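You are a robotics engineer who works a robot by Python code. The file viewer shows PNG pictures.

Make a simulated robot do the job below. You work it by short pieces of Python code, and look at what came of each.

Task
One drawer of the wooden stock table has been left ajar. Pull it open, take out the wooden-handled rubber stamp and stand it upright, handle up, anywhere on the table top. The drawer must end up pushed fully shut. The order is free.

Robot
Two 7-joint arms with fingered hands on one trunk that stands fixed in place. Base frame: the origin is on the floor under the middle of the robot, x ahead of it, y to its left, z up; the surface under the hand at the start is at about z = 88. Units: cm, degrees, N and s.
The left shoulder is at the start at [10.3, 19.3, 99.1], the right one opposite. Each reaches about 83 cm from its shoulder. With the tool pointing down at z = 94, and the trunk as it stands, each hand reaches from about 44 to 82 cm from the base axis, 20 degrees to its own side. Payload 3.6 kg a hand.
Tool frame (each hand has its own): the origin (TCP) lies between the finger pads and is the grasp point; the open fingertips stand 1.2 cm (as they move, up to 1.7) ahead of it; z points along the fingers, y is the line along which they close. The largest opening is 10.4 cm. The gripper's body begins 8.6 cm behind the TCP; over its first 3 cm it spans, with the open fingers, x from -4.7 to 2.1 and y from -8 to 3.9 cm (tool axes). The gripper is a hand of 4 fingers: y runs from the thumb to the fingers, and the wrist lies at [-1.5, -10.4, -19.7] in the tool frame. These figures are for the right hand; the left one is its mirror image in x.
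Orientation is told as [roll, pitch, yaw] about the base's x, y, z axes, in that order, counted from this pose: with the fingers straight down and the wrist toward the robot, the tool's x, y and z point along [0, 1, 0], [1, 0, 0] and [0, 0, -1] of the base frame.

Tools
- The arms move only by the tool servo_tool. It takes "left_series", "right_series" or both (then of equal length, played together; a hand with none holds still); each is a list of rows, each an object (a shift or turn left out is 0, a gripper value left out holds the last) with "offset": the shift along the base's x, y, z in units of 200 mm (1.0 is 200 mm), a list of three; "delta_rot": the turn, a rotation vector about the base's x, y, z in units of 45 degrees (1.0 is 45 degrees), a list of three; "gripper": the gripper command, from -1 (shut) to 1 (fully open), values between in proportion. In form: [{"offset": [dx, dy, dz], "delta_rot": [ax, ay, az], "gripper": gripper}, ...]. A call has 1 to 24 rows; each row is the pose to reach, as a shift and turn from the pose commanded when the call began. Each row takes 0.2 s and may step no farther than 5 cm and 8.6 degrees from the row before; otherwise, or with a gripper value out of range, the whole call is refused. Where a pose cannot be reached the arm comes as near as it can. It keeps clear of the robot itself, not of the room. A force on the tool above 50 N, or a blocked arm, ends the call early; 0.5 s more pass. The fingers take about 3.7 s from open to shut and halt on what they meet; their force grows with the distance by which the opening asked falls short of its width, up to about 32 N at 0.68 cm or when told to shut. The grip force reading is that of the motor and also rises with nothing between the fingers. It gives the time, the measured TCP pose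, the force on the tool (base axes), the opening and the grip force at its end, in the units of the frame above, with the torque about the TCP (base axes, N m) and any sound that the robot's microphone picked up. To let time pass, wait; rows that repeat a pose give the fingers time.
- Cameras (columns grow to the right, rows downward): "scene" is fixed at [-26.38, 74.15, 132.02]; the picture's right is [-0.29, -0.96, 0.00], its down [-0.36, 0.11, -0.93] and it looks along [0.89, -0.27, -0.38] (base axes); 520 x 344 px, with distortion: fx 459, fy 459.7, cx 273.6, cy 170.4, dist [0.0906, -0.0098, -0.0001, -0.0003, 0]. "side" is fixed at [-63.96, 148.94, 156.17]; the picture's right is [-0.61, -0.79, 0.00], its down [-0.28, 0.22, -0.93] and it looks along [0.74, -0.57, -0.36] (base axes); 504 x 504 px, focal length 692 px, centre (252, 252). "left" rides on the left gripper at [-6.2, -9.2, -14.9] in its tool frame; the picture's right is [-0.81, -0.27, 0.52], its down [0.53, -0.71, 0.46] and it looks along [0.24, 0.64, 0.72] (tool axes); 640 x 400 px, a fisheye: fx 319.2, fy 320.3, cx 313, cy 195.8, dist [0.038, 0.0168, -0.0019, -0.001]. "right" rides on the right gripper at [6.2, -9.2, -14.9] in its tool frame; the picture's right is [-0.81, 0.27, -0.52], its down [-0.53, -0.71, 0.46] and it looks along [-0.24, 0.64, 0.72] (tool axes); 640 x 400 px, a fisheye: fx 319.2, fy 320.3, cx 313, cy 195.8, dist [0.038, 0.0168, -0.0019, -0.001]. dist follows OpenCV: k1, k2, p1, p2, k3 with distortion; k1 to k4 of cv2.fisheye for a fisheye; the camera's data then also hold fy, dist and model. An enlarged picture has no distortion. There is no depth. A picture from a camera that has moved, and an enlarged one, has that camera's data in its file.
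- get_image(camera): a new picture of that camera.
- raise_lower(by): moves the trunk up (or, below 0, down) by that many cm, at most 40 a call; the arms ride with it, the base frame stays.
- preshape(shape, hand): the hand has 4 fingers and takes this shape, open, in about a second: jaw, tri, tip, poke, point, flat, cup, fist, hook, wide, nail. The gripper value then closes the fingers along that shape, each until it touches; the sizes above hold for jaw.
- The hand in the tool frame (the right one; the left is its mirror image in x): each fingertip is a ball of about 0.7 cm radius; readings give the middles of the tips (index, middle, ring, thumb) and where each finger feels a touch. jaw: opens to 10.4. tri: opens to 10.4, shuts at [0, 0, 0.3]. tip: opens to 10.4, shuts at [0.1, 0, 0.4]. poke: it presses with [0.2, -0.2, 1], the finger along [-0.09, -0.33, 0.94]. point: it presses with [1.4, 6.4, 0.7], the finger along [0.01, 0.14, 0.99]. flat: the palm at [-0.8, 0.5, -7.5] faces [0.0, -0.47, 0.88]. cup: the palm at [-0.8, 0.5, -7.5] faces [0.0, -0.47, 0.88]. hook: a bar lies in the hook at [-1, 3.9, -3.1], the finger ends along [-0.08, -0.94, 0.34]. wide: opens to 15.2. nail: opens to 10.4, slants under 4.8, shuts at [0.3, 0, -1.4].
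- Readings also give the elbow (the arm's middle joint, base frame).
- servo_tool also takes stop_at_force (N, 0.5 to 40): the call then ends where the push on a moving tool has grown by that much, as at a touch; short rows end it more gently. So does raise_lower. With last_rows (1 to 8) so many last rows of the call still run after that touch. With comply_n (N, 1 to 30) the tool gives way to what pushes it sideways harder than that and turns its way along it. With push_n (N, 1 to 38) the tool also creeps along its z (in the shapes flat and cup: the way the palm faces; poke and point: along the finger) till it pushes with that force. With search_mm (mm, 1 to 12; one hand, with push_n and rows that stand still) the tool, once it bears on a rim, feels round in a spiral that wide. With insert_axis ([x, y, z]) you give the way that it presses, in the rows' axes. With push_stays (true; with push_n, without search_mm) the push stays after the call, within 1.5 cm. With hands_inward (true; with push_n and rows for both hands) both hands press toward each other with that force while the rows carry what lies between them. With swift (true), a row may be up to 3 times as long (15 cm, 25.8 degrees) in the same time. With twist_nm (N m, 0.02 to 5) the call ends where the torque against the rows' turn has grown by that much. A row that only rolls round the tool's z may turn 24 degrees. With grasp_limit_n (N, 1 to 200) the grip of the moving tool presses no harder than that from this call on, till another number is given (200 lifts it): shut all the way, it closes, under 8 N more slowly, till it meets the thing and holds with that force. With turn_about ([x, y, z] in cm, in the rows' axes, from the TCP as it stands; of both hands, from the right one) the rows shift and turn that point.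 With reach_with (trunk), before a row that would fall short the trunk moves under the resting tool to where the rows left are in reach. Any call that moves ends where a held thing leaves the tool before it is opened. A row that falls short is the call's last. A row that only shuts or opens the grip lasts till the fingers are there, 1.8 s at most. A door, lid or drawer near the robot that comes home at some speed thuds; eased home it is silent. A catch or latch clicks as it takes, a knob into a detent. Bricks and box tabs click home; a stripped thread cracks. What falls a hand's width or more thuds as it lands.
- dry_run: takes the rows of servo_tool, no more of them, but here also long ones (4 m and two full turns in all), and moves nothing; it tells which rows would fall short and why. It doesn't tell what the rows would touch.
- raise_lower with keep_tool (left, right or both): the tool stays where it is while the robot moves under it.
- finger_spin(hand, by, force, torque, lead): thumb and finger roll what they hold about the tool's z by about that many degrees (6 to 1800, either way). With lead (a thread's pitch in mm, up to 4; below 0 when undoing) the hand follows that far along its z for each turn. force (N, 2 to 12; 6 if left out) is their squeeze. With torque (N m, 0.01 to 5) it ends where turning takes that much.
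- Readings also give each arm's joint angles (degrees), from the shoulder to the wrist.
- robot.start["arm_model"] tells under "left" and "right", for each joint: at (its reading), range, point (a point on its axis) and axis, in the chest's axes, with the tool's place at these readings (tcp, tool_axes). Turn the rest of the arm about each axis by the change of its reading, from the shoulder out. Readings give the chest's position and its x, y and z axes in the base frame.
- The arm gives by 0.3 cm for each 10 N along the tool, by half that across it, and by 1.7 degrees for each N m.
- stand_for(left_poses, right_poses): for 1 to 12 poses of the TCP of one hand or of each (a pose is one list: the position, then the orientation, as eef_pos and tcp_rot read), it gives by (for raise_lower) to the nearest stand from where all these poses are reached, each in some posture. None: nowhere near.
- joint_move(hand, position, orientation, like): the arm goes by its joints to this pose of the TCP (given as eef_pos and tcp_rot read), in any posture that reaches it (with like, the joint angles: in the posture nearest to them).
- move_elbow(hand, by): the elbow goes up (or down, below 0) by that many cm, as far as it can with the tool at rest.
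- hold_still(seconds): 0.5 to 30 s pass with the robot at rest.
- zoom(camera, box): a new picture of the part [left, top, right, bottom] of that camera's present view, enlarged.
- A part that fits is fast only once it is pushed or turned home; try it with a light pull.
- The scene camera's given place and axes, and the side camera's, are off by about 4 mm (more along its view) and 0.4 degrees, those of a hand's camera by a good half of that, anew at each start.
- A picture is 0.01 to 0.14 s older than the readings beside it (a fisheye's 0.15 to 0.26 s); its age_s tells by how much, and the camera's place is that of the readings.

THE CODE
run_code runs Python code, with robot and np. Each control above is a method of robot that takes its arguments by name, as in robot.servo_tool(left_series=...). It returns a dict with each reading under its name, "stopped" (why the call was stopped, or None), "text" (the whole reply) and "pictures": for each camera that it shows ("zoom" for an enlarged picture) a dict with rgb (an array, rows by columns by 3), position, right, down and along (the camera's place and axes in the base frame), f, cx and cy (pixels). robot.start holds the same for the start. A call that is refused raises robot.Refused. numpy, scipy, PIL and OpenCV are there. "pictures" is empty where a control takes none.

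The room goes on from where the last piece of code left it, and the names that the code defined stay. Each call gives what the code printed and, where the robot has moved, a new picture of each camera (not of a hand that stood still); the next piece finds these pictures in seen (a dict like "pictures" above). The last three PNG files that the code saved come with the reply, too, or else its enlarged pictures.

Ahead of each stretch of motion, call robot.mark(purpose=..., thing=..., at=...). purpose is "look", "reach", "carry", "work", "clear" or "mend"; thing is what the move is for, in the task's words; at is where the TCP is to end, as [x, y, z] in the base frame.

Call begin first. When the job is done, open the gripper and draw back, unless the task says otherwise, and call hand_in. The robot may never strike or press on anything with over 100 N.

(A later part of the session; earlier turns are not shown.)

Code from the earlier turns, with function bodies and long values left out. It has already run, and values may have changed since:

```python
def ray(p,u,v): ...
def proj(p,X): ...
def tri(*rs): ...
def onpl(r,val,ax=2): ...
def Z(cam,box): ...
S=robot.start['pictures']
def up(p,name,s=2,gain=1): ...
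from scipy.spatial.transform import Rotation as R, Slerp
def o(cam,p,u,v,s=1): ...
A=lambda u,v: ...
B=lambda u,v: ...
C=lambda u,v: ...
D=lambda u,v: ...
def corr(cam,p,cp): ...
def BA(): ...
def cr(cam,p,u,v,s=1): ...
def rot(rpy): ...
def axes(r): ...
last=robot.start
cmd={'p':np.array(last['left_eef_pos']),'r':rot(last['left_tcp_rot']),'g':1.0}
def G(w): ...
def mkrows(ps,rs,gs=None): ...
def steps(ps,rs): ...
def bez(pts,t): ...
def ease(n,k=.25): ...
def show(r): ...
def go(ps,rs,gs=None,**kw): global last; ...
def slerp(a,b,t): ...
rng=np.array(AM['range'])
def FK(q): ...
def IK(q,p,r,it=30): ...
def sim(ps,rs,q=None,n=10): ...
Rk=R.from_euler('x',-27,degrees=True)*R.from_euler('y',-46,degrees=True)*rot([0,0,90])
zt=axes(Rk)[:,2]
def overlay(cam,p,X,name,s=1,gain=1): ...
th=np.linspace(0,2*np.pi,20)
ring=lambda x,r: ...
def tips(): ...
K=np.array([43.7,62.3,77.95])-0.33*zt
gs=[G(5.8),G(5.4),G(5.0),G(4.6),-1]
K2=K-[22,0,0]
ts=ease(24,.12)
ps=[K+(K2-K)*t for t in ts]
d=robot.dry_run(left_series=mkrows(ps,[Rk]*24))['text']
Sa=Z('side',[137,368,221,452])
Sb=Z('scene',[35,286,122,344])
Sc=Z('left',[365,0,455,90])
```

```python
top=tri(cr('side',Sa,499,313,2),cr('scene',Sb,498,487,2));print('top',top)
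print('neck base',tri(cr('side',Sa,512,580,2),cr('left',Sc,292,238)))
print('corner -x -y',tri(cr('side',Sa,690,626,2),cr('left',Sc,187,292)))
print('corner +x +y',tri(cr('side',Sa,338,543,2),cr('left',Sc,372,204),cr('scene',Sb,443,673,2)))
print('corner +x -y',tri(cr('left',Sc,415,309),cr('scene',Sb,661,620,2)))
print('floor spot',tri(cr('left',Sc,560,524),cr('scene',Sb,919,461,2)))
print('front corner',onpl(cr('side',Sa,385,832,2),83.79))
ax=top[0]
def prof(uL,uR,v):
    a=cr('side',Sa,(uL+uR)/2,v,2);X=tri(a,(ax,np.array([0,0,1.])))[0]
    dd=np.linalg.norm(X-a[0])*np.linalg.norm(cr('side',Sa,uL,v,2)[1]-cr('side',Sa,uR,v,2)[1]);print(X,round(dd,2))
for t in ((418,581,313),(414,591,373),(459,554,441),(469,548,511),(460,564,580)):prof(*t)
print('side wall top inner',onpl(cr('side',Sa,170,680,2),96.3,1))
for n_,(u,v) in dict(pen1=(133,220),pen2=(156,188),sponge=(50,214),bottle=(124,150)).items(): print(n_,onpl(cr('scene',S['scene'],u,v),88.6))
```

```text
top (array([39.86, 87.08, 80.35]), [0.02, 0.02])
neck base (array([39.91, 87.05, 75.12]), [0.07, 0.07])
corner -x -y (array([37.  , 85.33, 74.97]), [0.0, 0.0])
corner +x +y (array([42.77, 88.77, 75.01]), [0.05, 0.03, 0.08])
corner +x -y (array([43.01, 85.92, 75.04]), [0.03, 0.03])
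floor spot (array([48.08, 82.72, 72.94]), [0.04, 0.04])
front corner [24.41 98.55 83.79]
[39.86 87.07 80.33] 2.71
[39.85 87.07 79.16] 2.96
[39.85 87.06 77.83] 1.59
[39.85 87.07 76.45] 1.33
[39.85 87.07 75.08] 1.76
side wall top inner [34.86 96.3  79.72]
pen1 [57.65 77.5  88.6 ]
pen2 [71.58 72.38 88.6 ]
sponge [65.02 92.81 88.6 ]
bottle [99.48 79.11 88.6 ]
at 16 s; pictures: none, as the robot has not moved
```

```python
Rs=rot([0,-20,75]);As=axes(Rs)
Gp=np.array([39.87,87.07,79.05])-As@np.array([0.15,-0.05,0.33]);print(Gp)
pre=Gp-4.5*As[:,2]
n=14;ts=ease(n,.25)
ps=[bez([K2,K2+[-3,3.2,6.5],[20,72,97],Gp-13*As[:,2],pre],t) for t in ts]
sm=lambda t:(lambda u:u*u*(3-2*u))(np.clip(t,0,1))
rs=[slerp(Rk,Rs,sm((t-.05)/.95)) for t in ts]
print(steps(ps,rs))
T=np.array([[-0.68, 3.66, 0.35], [1.14, 3.65, 0.39], [2.7, 3.79, 0.04], [0.03, -3.79, 0.25]])
def boxd(X,lo,hi): return np.linalg.norm(np.maximum(0,np.maximum(np.array(lo)-X,X-np.array(hi))),axis=1)
def knobd(X,xf):
    r=np.hypot(X[:,1]-62.3,X[:,2]-77.85);return np.hypot(np.maximum(0,r-1.7),np.maximum(0,(xf-2.9)-X[:,0]))
for p,r in zip(ps,rs):
    f=p+T@axes(r).T
    print(p,'front',boxd(f,[24.3,26,72],[26.3,99,83.8]).min().round(1),'knob',knobd(f,24.3).min().round(1))
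print(robot.dry_run(left_series=mkrows(ps+[Gp,Gp+[0,0,8],Gp+[0,-3,19],[57,68.5,98],[57,68.5,94.6]],rs+[Rs]*3+[rot([0,-20,62])]*2))['text'])
```

```text
[40.   86.97 79.38]
(array([0.43, 1.33, 2.34, 3.41, 3.5 , 3.63, 3.85, 4.11, 4.3 , 4.31, 4.04, 2.59, 1.43, 0.46]), array([0.  , 0.  , 1.08, 4.35, 6.94, 8.74, 9.74, 9.95, 9.37, 7.99, 5.82, 2.39, 0.59, 0.04]))
[21.31 62.58 78.51] front 2.3 knob 2.0
[20.9  63.15 79.65] front 2.7 knob 2.2
[20.49 64.25 81.67] front 3.1 knob 3.5
[20.55 66.08 84.55] front 3.0 knob 6.3
[21.45 68.24 87.15] front 3.2 knob 8.8
[23.17 70.68 89.22] front 4.2 knob 11.0
[25.64 73.31 90.55] front 5.3 knob 12.9
[28.67 76.05 91.02] front 6.5 knob 14.5
[31.98 78.77 90.58] front 7.7 knob 15.7
[35.2  81.31 89.26] front 9.2 knob 16.8
[37.87 83.5  87.16] front 10.7 knob 17.8
[39.14 84.74 85.28] front 11.5 knob 18.3
[39.54 85.32 84.03] front 11.7 knob 18.5
[39.6  85.48 83.61] front 11.7 knob 18.6
every row is in reach
left fingertips at the last pose, as now bent (base frame): [[58.3, 69.5, 94.9], [57.1, 71.2, 95.2], [55.1, 70.9, 95.3], [56.3, 67.1, 94.0]]
at 16 s; pictures: scene, side
```

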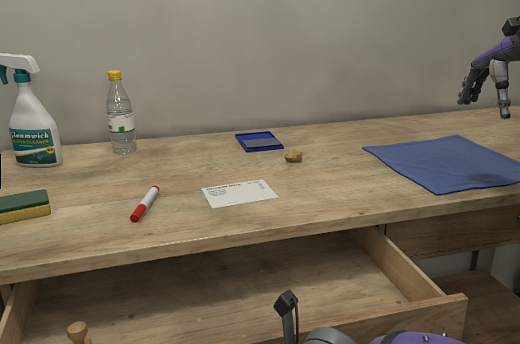

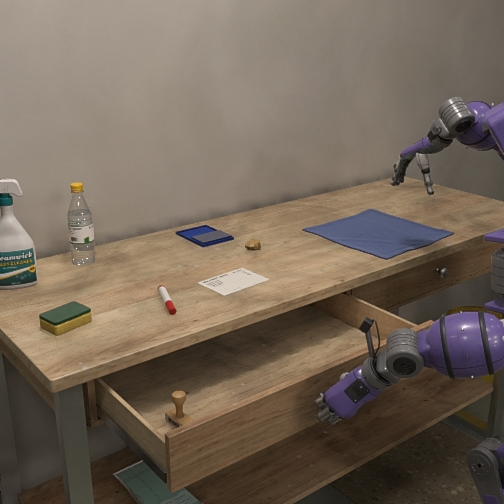

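```python
K3=K2+[0.5,0,0]
robot.mark(purpose='clear',thing='drawer knob',at=K3.round(1).tolist())
go([K3,K3],[Rk]*2,[None,G(5.8)])
if not last['stopped'] and last['left_gripper_width']>4.8:
    n=17;ts=ease(n,.25)
    ps=[bez([K3,K2+[-3,3.2,6.5],[20,72,97.5],Gp-13*As[:,2],pre],t) for t in ts]
    rs=[slerp(Rk,Rs,sm((t-.05)/.95)) for t in ts]
    d=robot.dry_run(left_series=mkrows(ps,rs))['text'];print(d)
    if d.startswith('every'):
        robot.mark(purpose='reach',thing='wooden-handled rubber stamp',at=Gp.round(1).tolist())
        go(ps,rs)
        Sc=Z('left',[250,170,410,330]);Sa=Z('side',[137,350,221,434])
        hr=lambda c,z,r:np.c_[c[0]+r*np.cos(th),c[1]+r*np.sin(th),np.full(20,z)]
        X=np.vstack([hr([39.87,87.07],80.33,1.36),tips()])
        overlay('left',Sc,X,'a.png');overlay('side',Sa,X,'b.png',2)
```

```text
stopped: None
time_s: 18.0
left_eef_pos: [21.76, 62.46, 78.25]
left_tcp_rot: [-46.0, 26.9, 90.1]
left_wrist_force: [0.4, -0.7, -0.1]
left_wrist_torque: [0.02, 0.0, -0.02]
left_gripper_width: 5.83
left_grip_force: 0.0
left_shape: jaw
left_fingertips: [[-0.56, 3.52, 0.38], [1.09, 3.53, 0.33], [2.68, 3.62, 0.0], [-0.02, -3.65, 0.28]]
left_joint angles: [120.6, 145.1, -99.7, 108.0, 104.4, -35.9, 70.0]
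left_elbow: [-13.58, 39.46, 101.95]
left joints allow a turn about the tool's z of: [10.0, -130.0]
trunk travel left (down, up): [-21.9, 31.7]
chest position: [8.76, -0.05, 100.28]
chest axes: [[0.7838, 0.0, -0.621], [0.0, 1.0, 0.0], [0.621, 0.0, 0.7838]]
every row is in reach
left fingertips at the last pose, as now bent (base frame): [[41.0, 88.7, 84.6], [39.3, 89.2, 84.6], [37.7, 89.5, 85.0], [38.6, 82.2, 82.2]]
stopped: None
time_s: 21.7
left_eef_pos: [39.5, 85.49, 83.66]
left_tcp_rot: [-0.3, -19.6, 75.0]
left_wrist_force: [-0.3, 0.0, -0.2]
left_wrist_torque: [-0.02, 0.0, -0.03]
left_gripper_width: 5.78
left_grip_force: 0.1
left_shape: jaw
left_fingertips: [[-0.56, 3.52, 0.38], [1.09, 3.53, 0.33], [2.68, 3.62, 0.0], [-0.02, -3.65, 0.28]]
left_joint angles: [72.0, 92.7, -39.0, 55.2, 49.8, -46.8, 58.3]
left_elbow: [12.34, 50.65, 100.07]
left joints allow a turn about the tool's z of: [20.0, -50.0]
trunk travel left (down, up): [-21.9, 31.7]
chest position: [8.76, -0.05, 100.28]
chest axes: [[0.7838, 0.0, -0.621], [0.0, 1.0, 0.0], [0.621, 0.0, 0.7838]]
at 22 s; pictures: scene, left, side, a.png, b.png
```

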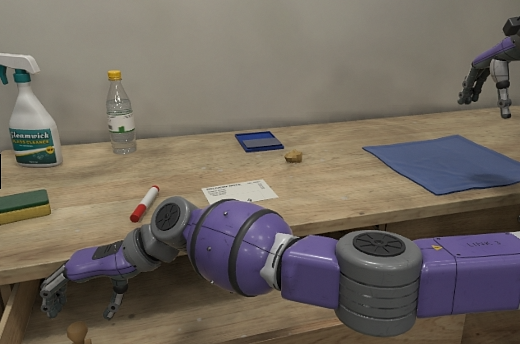

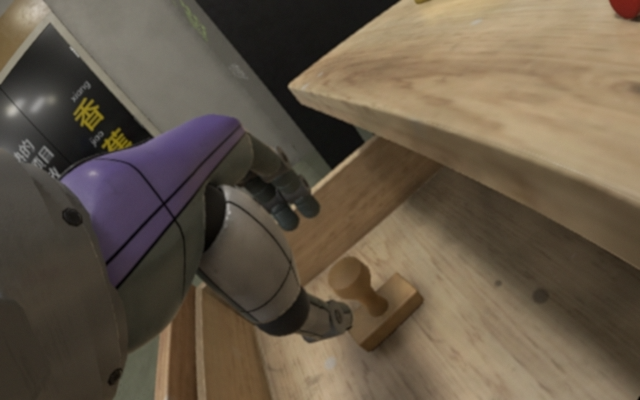

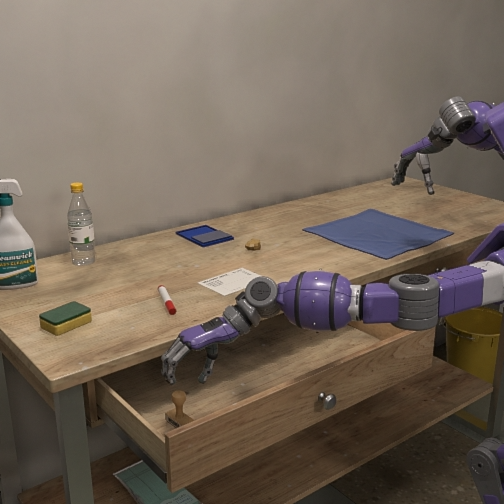

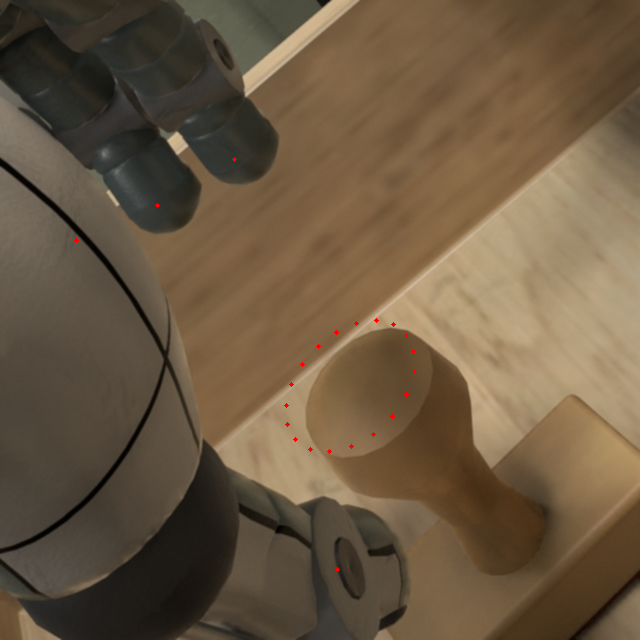

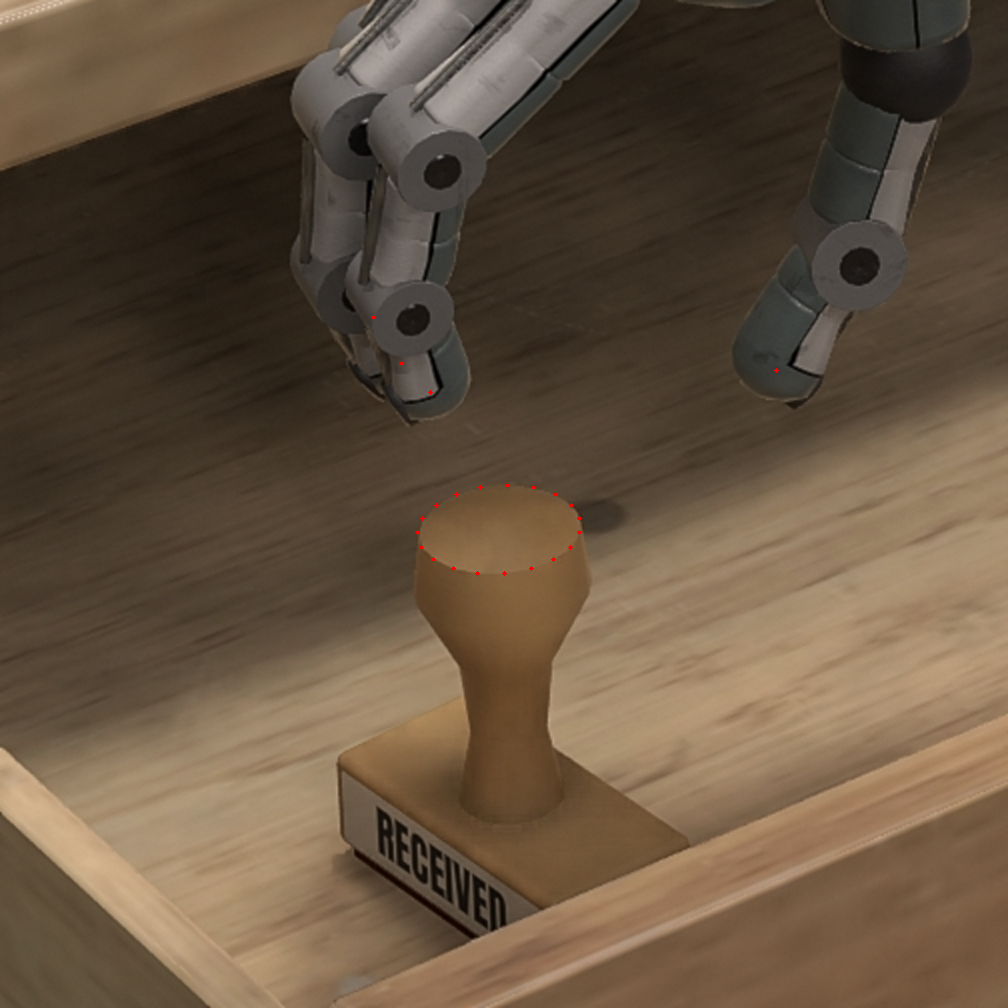

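```python
Sb=Z('scene',[35,286,122,344]);overlay('scene',Sb,X,'a.png',2,1.5)
print(tips())
print(onpl(cr('left',Sc,370,393),80.33),onpl(cr('left',Sc,370,393),80.1))
print(onpl(cr('left',Sc,572,396),75.01),onpl(cr('left',Sc,572,396),74.8))
print(tri(cr('left',Sc,370,393),cr('side',Sa,499,530,2),cr('scene',Sb,498,487,2)))
```

```text
[[40.93 88.67 84.49]
 [39.34 89.09 84.53]
 [37.8  89.48 84.86]
 [38.66 82.25 82.17]]
[40.1  86.52 80.33] [40.07 86.77 80.1 ]
[42.9  88.38 75.01] [42.91 88.57 74.8 ]
(array([40.08, 86.98, 80.11]), [0.15, 0.06, 0.16])
at 22 s; pictures: a.png
```

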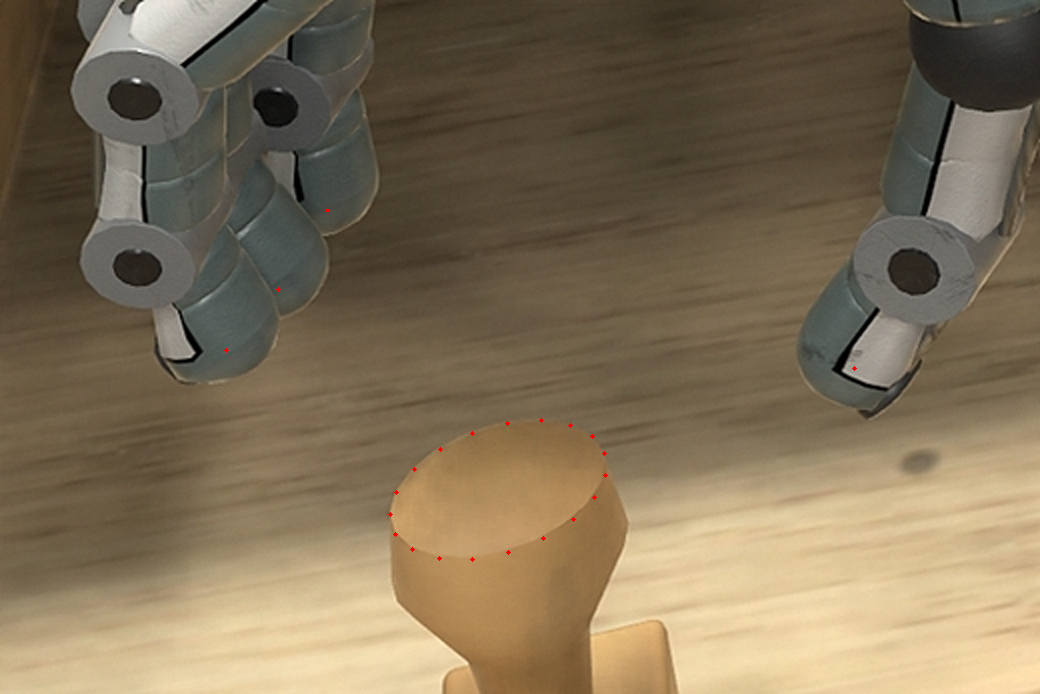

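```python
cmd['p']=np.array(last['left_eef_pos'])
Gp=np.array([39.98,86.95,78.75])-As@np.array([0.15,-0.05,0.33])
ts=ease(5,.3)
ps=[cmd['p']+(Gp-cmd['p'])*t for t in ts]+[Gp]
go(ps,[Rs]*6,[None,None,G(5.3),G(4.8),G(4.3),-1],grasp_limit_n=10)
print(tips())
Sc=Z('left',[240,170,400,330]);Sa=Z('side',[137,350,221,434]);Sb=Z('scene',[35,286,122,344])
```

```text
stopped: None
time_s: 24.9
left_eef_pos: [40.02, 86.89, 79.07]
left_tcp_rot: [-0.3, -19.7, 75.0]
left_wrist_force: [-0.5, 0.2, 0.6]
left_wrist_torque: [-0.05, 0.01, -0.01]
left_gripper_width: 2.4
left_grip_force: 8.1
left_shape: jaw
left_fingertips: [[-0.6, 1.76, 0.4], [1.09, 1.86, 0.38], [2.65, 1.29, -0.05], [-0.07, -1.92, 0.28]]
left_touch: [[-0.42, 1.26, 0.29], [0.77, 1.31, 0.3], -, [-0.01, -1.22, 0.09]]
left_joint angles: [72.8, 85.2, -38.0, 45.7, 46.0, -41.9, 55.5]
left_elbow: [14.73, 50.1, 96.95]
left joints allow a turn about the tool's z of: [20.0, -30.0]
trunk travel left (down, up): [-21.9, 31.7]
chest position: [8.76, -0.05, 100.28]
chest axes: [[0.7838, 0.0, -0.621], [0.0, 1.0, 0.0], [0.621, 0.0, 0.7838]]
[[41.07 88.46 79.29]
 [39.46 88.99 79.33]
 [37.77 88.74 79.54]
 [39.65 85.22 78.16]]
at 25 s; pictures: scene, left, side, 060_zoom.png, 061_zoom.png, 062_zoom.png
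```

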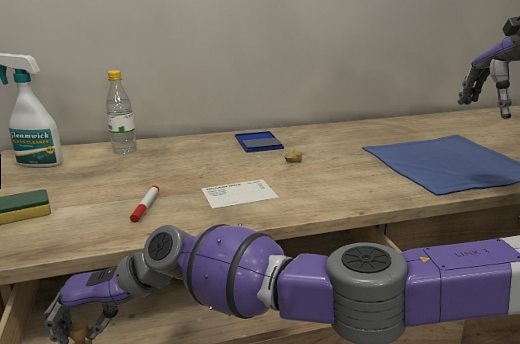

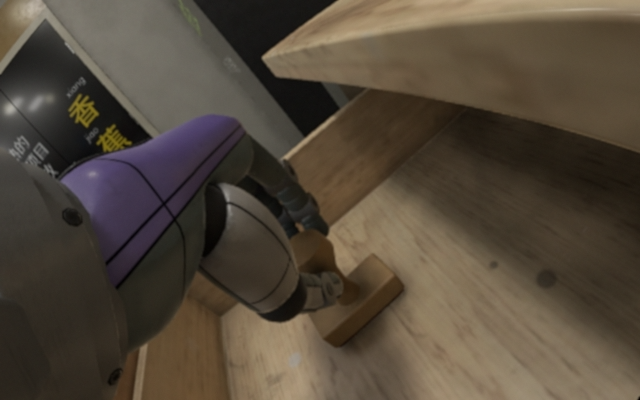

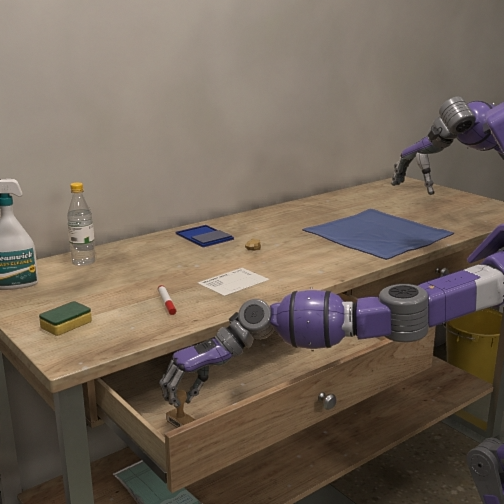

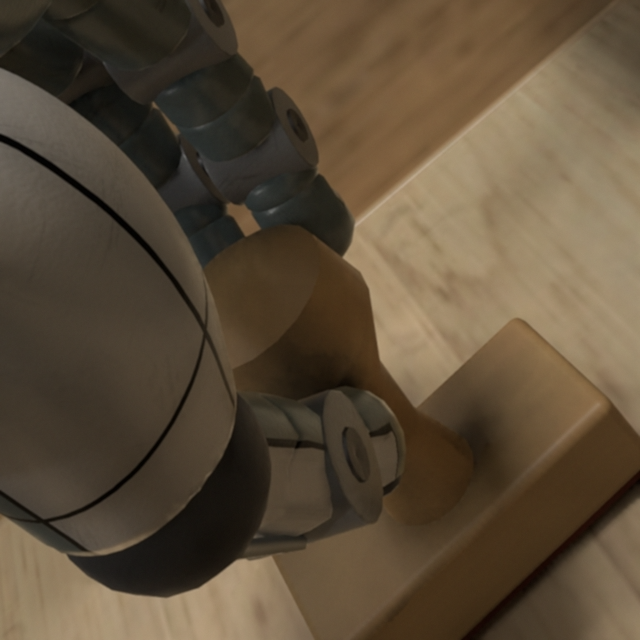

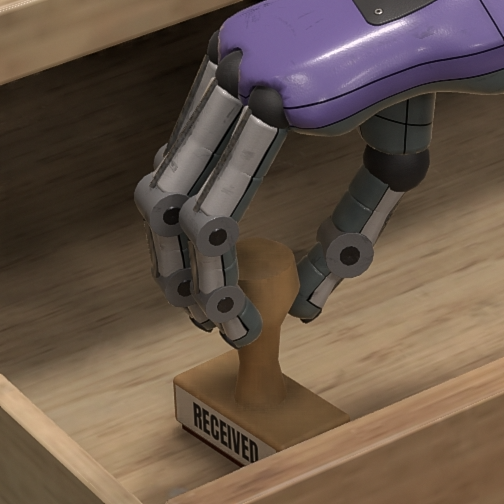

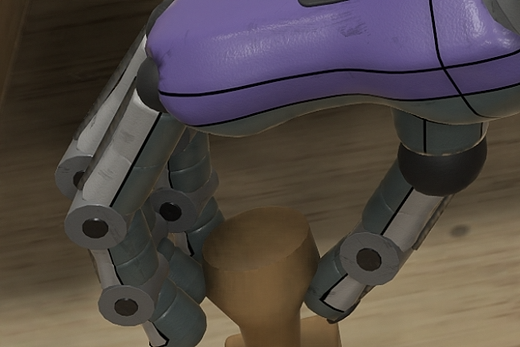

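```python
Sc0=Sc
Rp=rot([0,-20,62]);Pl=np.array([57,68.5,94.4])
n=18;ts=ease(n,.25)
ps=[bez([Gp,Gp+[-.5,0,14],[37,82,106],[57,68.5,105],Pl+[0,0,1.2]],t) for t in ts]
rs=[slerp(Rs,Rp,sm((t-.2)/.8)) for t in ts]
print(steps(ps,rs)[0])
cl=[boxd(p+np.array([[3.4,0,-6.1],[3.4,0,-4]]),[47.3,-50,85],[110,110,88.3]).min().round(1) for p in ps];print(np.array(cl))
d=robot.dry_run(left_series=mkrows(ps,rs))['text'];print(d)
if d.startswith('every') and min(cl[:-3])>3:
    robot.mark(purpose='carry',thing='wooden-handled rubber stamp',at=Pl.tolist())
    go(ps,rs)
    Sc=Z('left',[240,170,400,330])
    u,v=proj(S['side'],Pl-[0,0,1])[0];Sa=Z('side',[int(u)-42,int(v)-42,int(u)+42,int(v)+42])
    u,v=proj(S['scene'],Pl-[0,0,1])[0];Sb=Z('scene',[int(u)-50,int(v)-33,int(u)+50,int(v)+33])
```

```text
[0.46 1.37 2.25 3.07 3.75 3.52 3.31 3.18 3.14 3.17 3.21 3.2  3.08 2.86 2.05 1.43 0.88 0.3 ]
[10.2  9.   7.1  4.9  4.   3.6  3.2  4.3  5.8  7.   7.5  7.4  6.6  5.2  3.7  2.4  1.5  1.2]
every row is in reach
left fingertips at the last pose, as now bent (base frame): [[58.3, 69.7, 95.9], [56.9, 70.6, 96.0], [55.2, 70.8, 96.2], [56.3, 66.9, 94.9]]
stopped: None
time_s: 29.0
left_eef_pos: [56.94, 68.5, 95.77]
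left_tcp_rot: [0.3, -19.9, 62.0]
left_wrist_force: [0.5, 1.3, -0.4]
left_wrist_torque: [0.01, 0.04, -0.03]
left_gripper_width: 2.31
left_grip_force: 9.9
left_shape: jaw
left_fingertips: [[-0.62, 1.62, 0.39], [1.12, 1.71, 0.44], [2.65, 1.29, -0.05], [0.02, -1.88, 0.25]]
left_touch: [[-0.38, 1.21, 0.28], [0.83, 1.29, 0.3], -, [0.09, -1.38, 0.23]]
left_joint angles: [104.2, 65.4, -25.2, 68.6, 20.1, -82.2, 40.2]
left_elbow: [23.98, 47.17, 95.66]
left joints allow a turn about the tool's z of: [70.0, -60.0]
trunk travel left (down, up): [-21.9, 31.7]
chest position: [8.74, -0.05, 100.33]
chest axes: [[0.7842, 0.0, -0.6205], [0.0, 1.0, 0.0], [0.6205, 0.0, 0.7842]]
at 29 s; pictures: scene, left, side, 066_zoom.png, 067_zoom.png, 068_zoom.png
```

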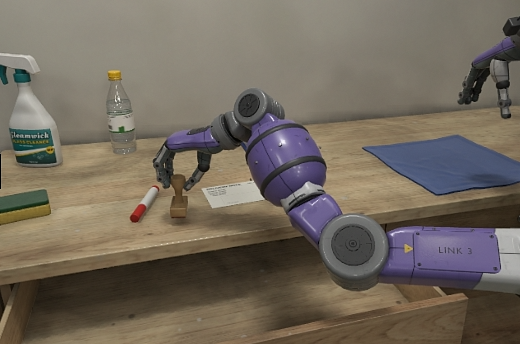

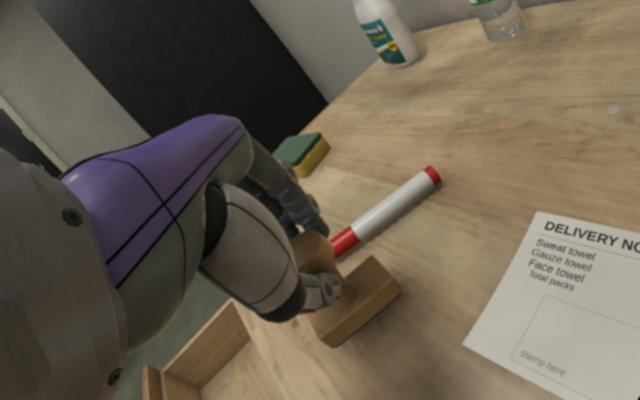

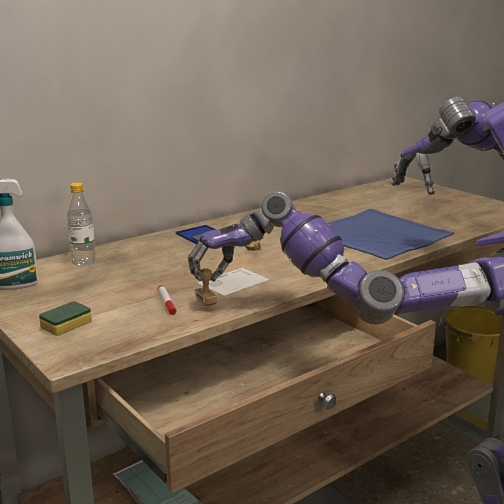

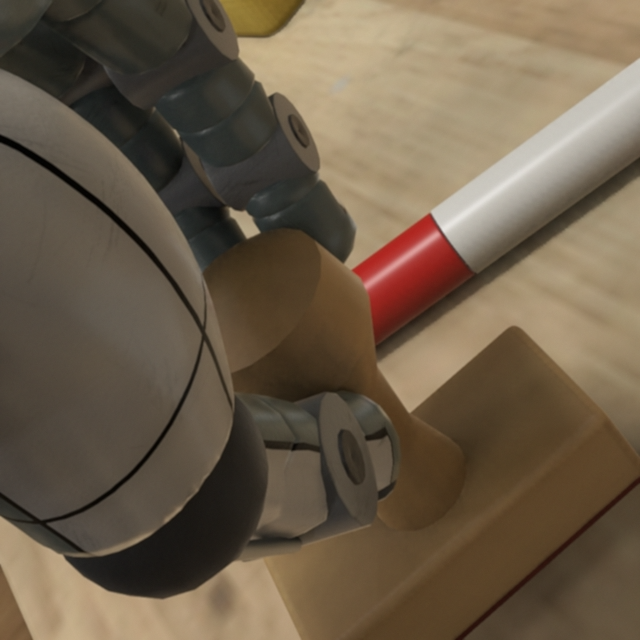

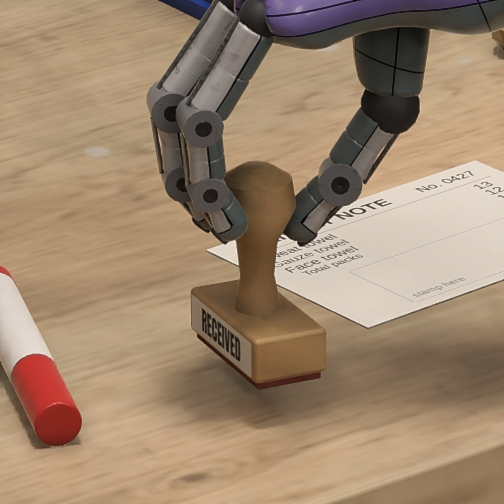

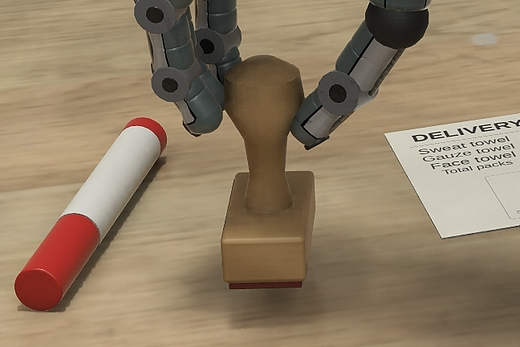

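```python
cmd['p']=np.array(last['left_eef_pos'])
ps=[cmd['p']-[0,0,d] for d in (.35,.7,1.0,1.2,1.35,1.5,1.62)]
go(ps,[Rp]*7,stop_at_force=3)
u,v=proj(S['side'],Pl-[0,0,1])[0];Sa=Z('side',[int(u)-42,int(v)-42,int(u)+42,int(v)+42])
u,v=proj(S['scene'],Pl-[0,0,1])[0];Sb=Z('scene',[int(u)-50,int(v)-33,int(u)+50,int(v)+33])
Sk=Z('side',[286,358,370,442])
```

```text
stopped: None
time_s: 30.6
left_eef_pos: [56.89, 68.56, 94.28]
left_tcp_rot: [0.3, -19.9, 62.1]
left_wrist_force: [-0.6, 1.2, 1.4]
left_wrist_torque: [-0.01, -0.02, -0.04]
left_gripper_width: 2.2
left_grip_force: 9.9
left_shape: jaw
left_fingertips: [[-0.58, 1.7, 0.47], [1.13, 1.75, 0.42], [2.65, 1.29, -0.05], [0.02, -1.88, 0.25]]
left_touch: [[-0.43, 1.34, 0.23], [0.91, 1.3, 0.32], -, [0.15, -1.27, 0.14]]
left_joint angles: [100.7, 66.2, -24.5, 69.9, 20.8, -81.0, 42.2]
left_elbow: [23.38, 47.15, 95.0]
left joints allow a turn about the tool's z of: [70.0, -60.0]
trunk travel left (down, up): [-21.9, 31.7]
chest position: [8.73, -0.06, 100.33]
chest axes: [[0.7843, 0.0, -0.6204], [0.0, 1.0, 0.0001], [0.6204, -0.0001, 0.7843]]
at 31 s; pictures: scene, left, side, 071_zoom.png, 072_zoom.png, 073_zoom.png
```

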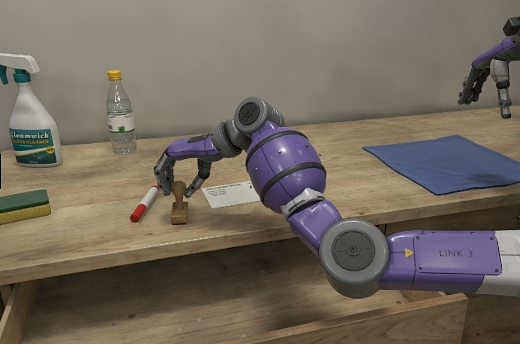

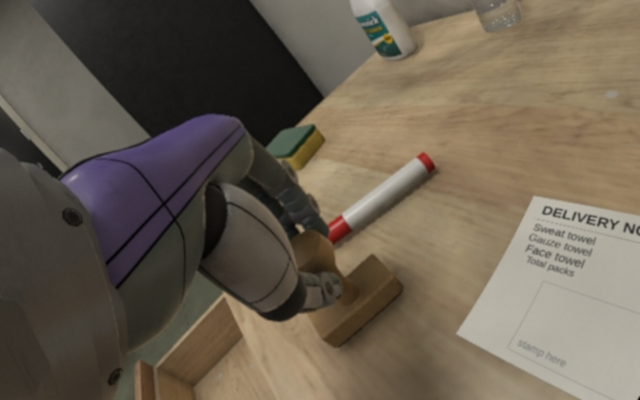

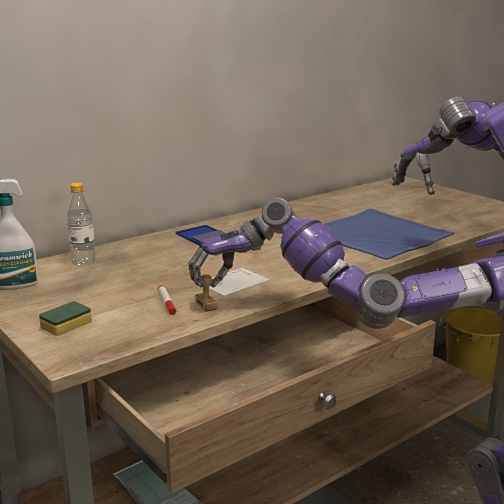

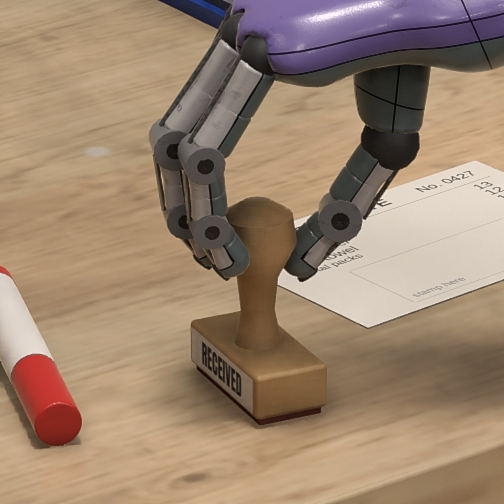

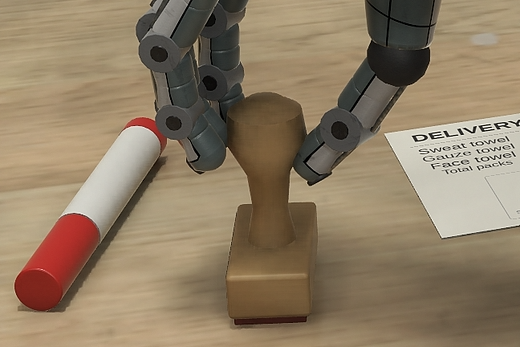

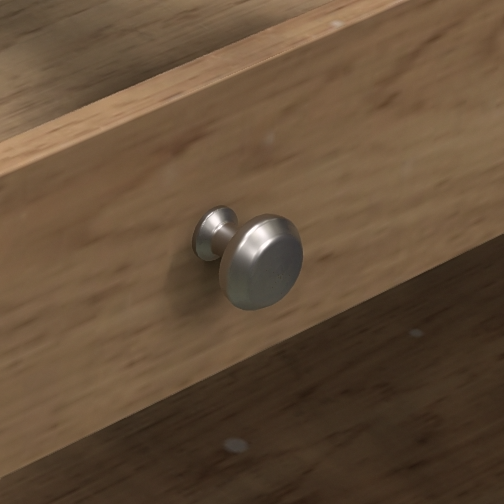

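```python
print('knob base now',onpl(cr('side',Sk,214,234),77.8))
hand=np.array([[x,y,z] for x in(-2.4,4.7) for y in np.linspace(-8,5,8) for z in np.linspace(-13,-5,6)])
tipsC=np.array([[-.6,.7,.4],[1.1,.7,.4],[2.7,.8,0],[0,-.8,.3]])
Ap=axes(Rp)
def plan(a,ph,y,z=76,n=22):
    Rc=R.from_euler('x',ph,degrees=True)*R.from_euler('y',-a,degrees=True)*rot([0,0,90])
    Q=np.array([21.3,y,z]);p0=cmd['p']
    ts=ease(n,.2)
    ps=[bez([p0,p0-13*Ap[:,2],[42,68,104],[16,y,102],[15,y,z+4],Q],t) for t in ts]
    rs=[slerp(Rp,Rc,sm((t-.12)/.88)) for t in ts]
    return Rc,Q,ps,rs
for a,ph,y in ((65,-10,70),(65,-25,70),(70,-20,72),(65,-10,74),(65,-25,74),(70,-35,70)):
    Rc,Q,ps,rs=plan(a,ph,y,n=20)
    E=np.array([52.3,y,76])
    cl=boxd(E+hand@axes(Rc).T,[47.3,-50,85.2],[110,110,88.3]).min()
    cc=boxd(E+np.array([[-6.2,-9.2,-14.9]])@axes(Rc).T,[47.3,-50,85.2],[110,110,88.3])
    print(a,ph,y,round(cl,1),cc,robot.dry_run(left_series=mkrows(ps+[Q+[8,0,0],Q+[16,0,0],Q+[24,0,0],E],rs+[Rc]*4))['text'].split('\n')[0])
```

```text
knob base now [24.28 62.31 77.8 ]
65 -10 70 2.7 [5.97] every row is in reach
65 -25 70 1.3 [6.35] every row is in reach
70 -20 72 2.3 [6.97] every row is in reach
65 -10 74 2.7 [5.97] every row is in reach
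65 -25 74 1.3 [6.35] every row is in reach
70 -35 70 1.0 [7.14] every row is in reach
at 31 s; pictures: scene, side
```

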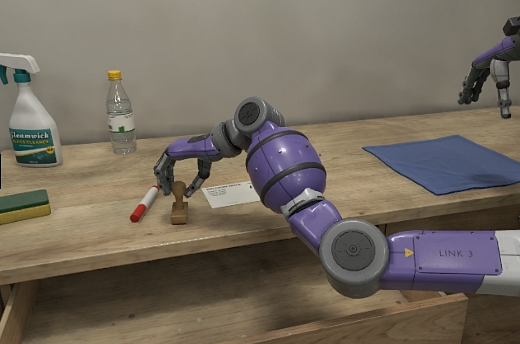

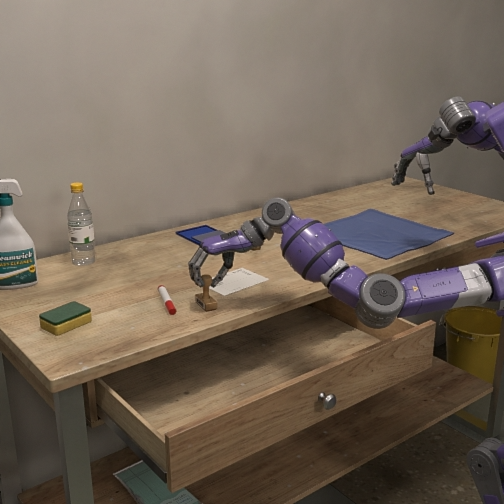

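```python
Rc,Q,ps,rs=plan(68,-12,71,n=22)
st=steps(ps,rs);print(st)
gs=[None if i<6 else G(5.6)+(-1-G(5.6))*min(1,(i-5)/12) for i in range(22)]
cs=[];cf=[]
for p,r in zip(ps,rs):
    f=p+T@axes(r).T
    cs.append(np.hypot(np.maximum(0,np.hypot(f[:,0]-56.9,f[:,1]-68.6)-1.5),np.maximum(0,f[:,2]-96)).min())
    cf.append(boxd(np.vstack([f,p+hand@axes(r).T]),[24.3,26,72],[27.5,99,83.8]).min())
print(np.array(cs),np.array(cf))
d=robot.dry_run(left_series=mkrows(ps+[Q+[15,0,0],Q+[32,0,0]],rs+[Rc]*2))['text'];print(d)
if d.startswith('every') and st[0].max()<5 and st[1].max()<8.6 and min(cs)>1.3 and min(cf)>2:
    robot.mark(purpose='clear',thing='wooden-handled rubber stamp',at=cmd['p'].round(1).tolist())
    go([cmd['p']],[Rp],[G(5.6)])
    if not last['stopped'] and last['left_gripper_width']>4.8:
        robot.mark(purpose='reach',thing='drawer front',at=Q.tolist())
        go(ps,rs,gs,grasp_limit_n=25)
```

```text
(array([0.41, 1.17, 1.78, 2.24, 2.73, 2.94, 3.28, 3.62, 3.89, 4.06, 4.12, 4.08, 3.96, 3.79, 3.58, 3.36, 3.12, 2.85, 2.04, 1.33, 0.75, 0.24]), array([0.  , 0.  , 0.  , 0.  , 0.46, 2.12, 3.61, 4.86, 5.87, 6.62, 7.13, 7.39, 7.41, 7.17, 6.69, 5.97, 4.99, 3.77, 1.96, 0.76, 0.18, 0.01]))
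[ 1.93  1.6   2.28  3.96  5.69  7.53  9.87 12.72 15.95 19.43 22.99 26.49 29.78 32.54 34.64 35.98 36.52 36.24 35.46 34.67 34.1  33.9 ] [24.44 24.81 25.23 25.43 25.08 24.08 22.61 20.84 19.   16.88 14.42 11.94  9.12  6.84  5.45  4.76  4.95  4.69  3.96  3.18  2.62  2.42]
every row is in reach
left fingertips at the last pose, as now bent (base frame): [[53.9, 72.7, 76.0], [53.3, 72.5, 74.4], [52.3, 71.7, 73.2], [53.5, 69.1, 76.3]]
stopped: None
time_s: 32.2
left_eef_pos: [57.14, 68.36, 94.07]
left_tcp_rot: [0.1, -19.9, 62.1]
left_wrist_force: [0.6, 0.5, -0.1]
left_mean force: [-0.35, 0.21, 0.59]
left_wrist_torque: [0.0, 0.01, 0.01]
left_gripper_width: 5.36
left_grip_force: 0.1
left_shape: jaw
left_fingertips: [[-0.58, 3.47, 0.37], [1.08, 3.45, 0.35], [2.7, 3.41, 0.09], [-0.01, -3.64, 0.32]]
left_joint angles: [100.6, 66.1, -24.5, 69.8, 20.8, -81.0, 42.3]
left_elbow: [23.69, 47.18, 95.21]
left joints allow a turn about the tool's z of: [70.0, -60.0]
trunk travel left (down, up): [-21.9, 31.7]
chest position: [8.75, -0.05, 100.33]
chest axes: [[0.7841, 0.0, -0.6206], [0.0, 1.0, 0.0], [0.6206, 0.0, 0.7841]]
stopped: None
time_s: 36.4
left_eef_pos: [19.9, 70.59, 87.14]
left_tcp_rot: [-56.1, 3.8, 87.6]
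left_wrist_force: [-0.5, 0.5, -0.3]
left_wrist_torque: [-0.03, 0.0, -0.01]
left_gripper_width: 0.96
left_grip_force: 0.1
left_shape: jaw
left_fingertips: [[-0.6, 0.79, 0.28], [0.97, 1.13, 0.35], [2.61, 1.17, 0.13], [0.02, -0.85, 0.22]]
left_joint angles: [169.4, 146.6, -82.6, 99.9, 76.6, -65.0, 52.2]
left_elbow: [-8.44, 38.83, 83.24]
left hand out of reach, approached as far as the arm can: row 16 (row 16: joint 1, 2 at its end (1 is at the shoulder); short by 1.9 cm and 3.0 degrees)
left joints allow a turn about the tool's z of: [0.0, -130.0]
trunk travel left (down, up): [-21.9, 31.7]
chest position: [8.83, -0.01, 100.36]
chest axes: [[0.7835, 0.0, -0.6214], [0.0, 1.0, 0.0], [0.6214, 0.0, 0.7835]]
at 36 s; pictures: scene, left, side
```

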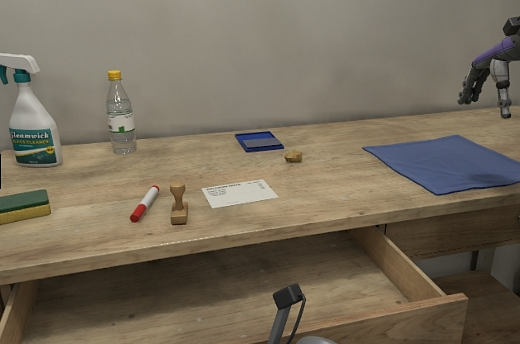

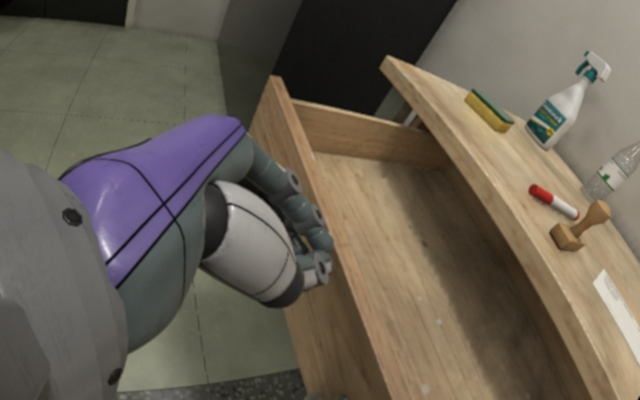

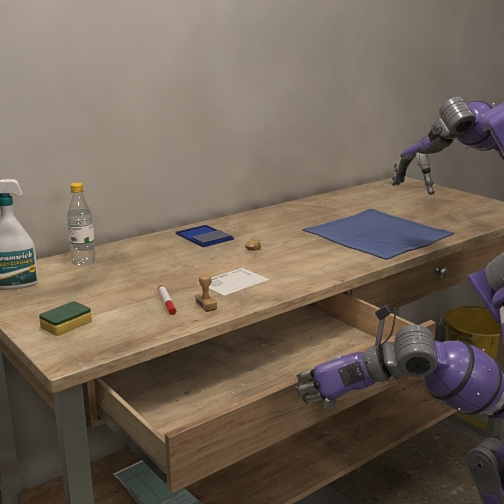

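```python
def sync(): cmd['p']=np.array(last['left_eef_pos']);cmd['r']=rot(last['left_tcp_rot'])
sync()
print(tips(),robot.dry_run(left_series=[{'offset':[0,0,0]}])['text'])
def family(q,p,r):
    global rng
    keep=rng.copy();rng=rng*10
    q,_=IK(q,p,r,100);out=[]
    for k in range(24):
        x,M,Ps,As_=FK(q);J=np.vstack([np.cross(As_,x-Ps).T,20*As_.T]);nv=np.linalg.svd(J)[2][-1]
        nv*=-np.sign(nv[0])
        if k%4==0: print('  ',q.round(0),Ps[3].round(0))
        q,_=IK(q+5*nv,p,r)
    rng=keep
q=np.array(last['left_joint angles'])
print('now');family(q,cmd['p'],cmd['r'])
def RC(a,ph): return R.from_euler('x',ph,degrees=True)*R.from_euler('y',-a,degrees=True)*rot([0,0,90])
for a,ph,y in ((68,-12,71),(62,-15,73)):
    for x in (22,37,52):
        print(a,ph,y,x);family(q,np.array([x,y,76.]),RC(a,ph))
```

```text
[[20.5  71.38 87.43]
 [19.69 71.66 86.07]
 [18.6  71.66 84.83]
 [20.04 69.73 87.06]] every row is in reach
left fingertips at the last pose, as now bent (base frame): [[20.5, 71.7, 87.5], [19.6, 71.8, 86.1], [18.5, 71.9, 84.8], [20.0, 70.0, 87.2]]
now
   [170. 147. -83. 100.  77. -65.  52.] [-8. 39. 83.]
   [156. 148. -86. 100.  85. -53.  54.] [-12.  38.  88.]
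   [143. 148. -89. 100.  94. -41.  54.] [-14.  38.  93.]
   [131. 148. -92. 100. 105. -30.  51.] [-15.  38.  98.]
   [122. 148. -94. 100. 118. -22.  44.] [-14.  38. 102.]
   [115. 147. -96. 100. 133. -17.  34.] [-14.  39. 105.]
68 -12 71 22
   [182. 154. -96.  92.  79. -54.  46.] [-5. 35. 77.]
   [ 171.  153. -102.   92.   88.  -42.   48.] [-9. 36. 81.]
   [ 159.  150. -107.   92.   99.  -31.   47.] [-11.  37.  85.]
   [ 150.  147. -111.   92.  112.  -22.   42.] [-13.  38.  89.]
   [ 143.  145. -114.   92.  127.  -17.   32.] [-13.  39.  92.]
   [ 139.  143. -115.   92.  142.  -13.   21.] [-13.  40.  94.]
68 -12 71 37
   [ 190.  143. -117.   91.   59.  -42.   71.] [ 0. 40. 78.]
   [ 177.  138. -120.   91.   62.  -32.   80.] [-3. 42. 82.]
   [ 165.  132. -122.   91.   62.  -22.   91.] [-4. 44. 86.]
   [ 155.  128. -122.   91.   57.  -15.  105.] [-5. 45. 90.]
   [ 147.  125. -122.   91.   47.  -11.  120.] [-4. 46. 92.]
   [ 143.  124. -121.   91.   35.   -8.  135.] [-4. 46. 94.]
68 -12 71 52
   [ 207.  125. -148.   76.   43.  -32.   96.] [ 9. 46. 82.]
   [ 199.  118. -152.   76.   42.  -26.  111.] [ 8. 47. 86.]
   [ 191.  111. -155.   76.   37.  -21.  126.] [ 8. 49. 89.]
   [ 184.  106. -156.   76.   30.  -17.  142.] [ 8. 49. 92.]
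   [ 176.  102. -154.   76.   21.  -15.  157.] [ 9. 50. 94.]
   [ 166.   99. -150.   76.   12.  -14.  171.] [ 9. 50. 95.]
62 -15 73 22
   [179. 148. -96.  86.  78. -58.  48.] [-5. 38. 80.]
   [ 167.  146. -101.   86.   88.  -47.   50.] [-8. 39. 84.]
   [ 155.  144. -106.   86.   99.  -36.   49.] [-10.  40.  88.]
   [ 145.  141. -109.   86.  112.  -27.   45.] [-11.  41.  92.]
   [ 137.  139. -112.   86.  127.  -21.   36.] [-11.  42.  95.]
   [ 131.  137. -113.   86.  142.  -18.   25.] [-11.  42.  97.]
62 -15 73 37
   [ 187.  135. -117.   85.   63.  -47.   70.] [ 1. 43. 81.]
   [ 173.  130. -119.   85.   70.  -36.   77.] [-2. 45. 85.]
   [ 159.  125. -119.   85.   75.  -26.   83.] [-3. 46. 90.]
   [ 144.  121. -118.   85.   80.  -16.   89.] [-3. 47. 94.]
   [ 129.  117. -114.   85.   83.   -8.   95.] [-2. 48. 98.]
   [ 117.  115. -110.   84.   78.   -2.  107.] [ -1.  49. 100.]
62 -15 73 52
   [ 205.  113. -156.   68.   58.  -31.   94.] [10. 48. 88.]
   [ 195.  105. -161.   68.   62.  -23.  105.] [10. 50. 92.]
   [ 182.   98. -160.   68.   64.  -16.  116.] [10. 50. 95.]
   [ 167.   94. -151.   68.   62.  -12.  123.] [11. 50. 97.]
   [ 153.   93. -139.   68.   60.  -11.  128.] [11. 50. 97.]
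   [ 138.   92. -125.   68.   59.  -10.  131.] [12. 50. 98.]
at 36 s; pictures: scene, side
```

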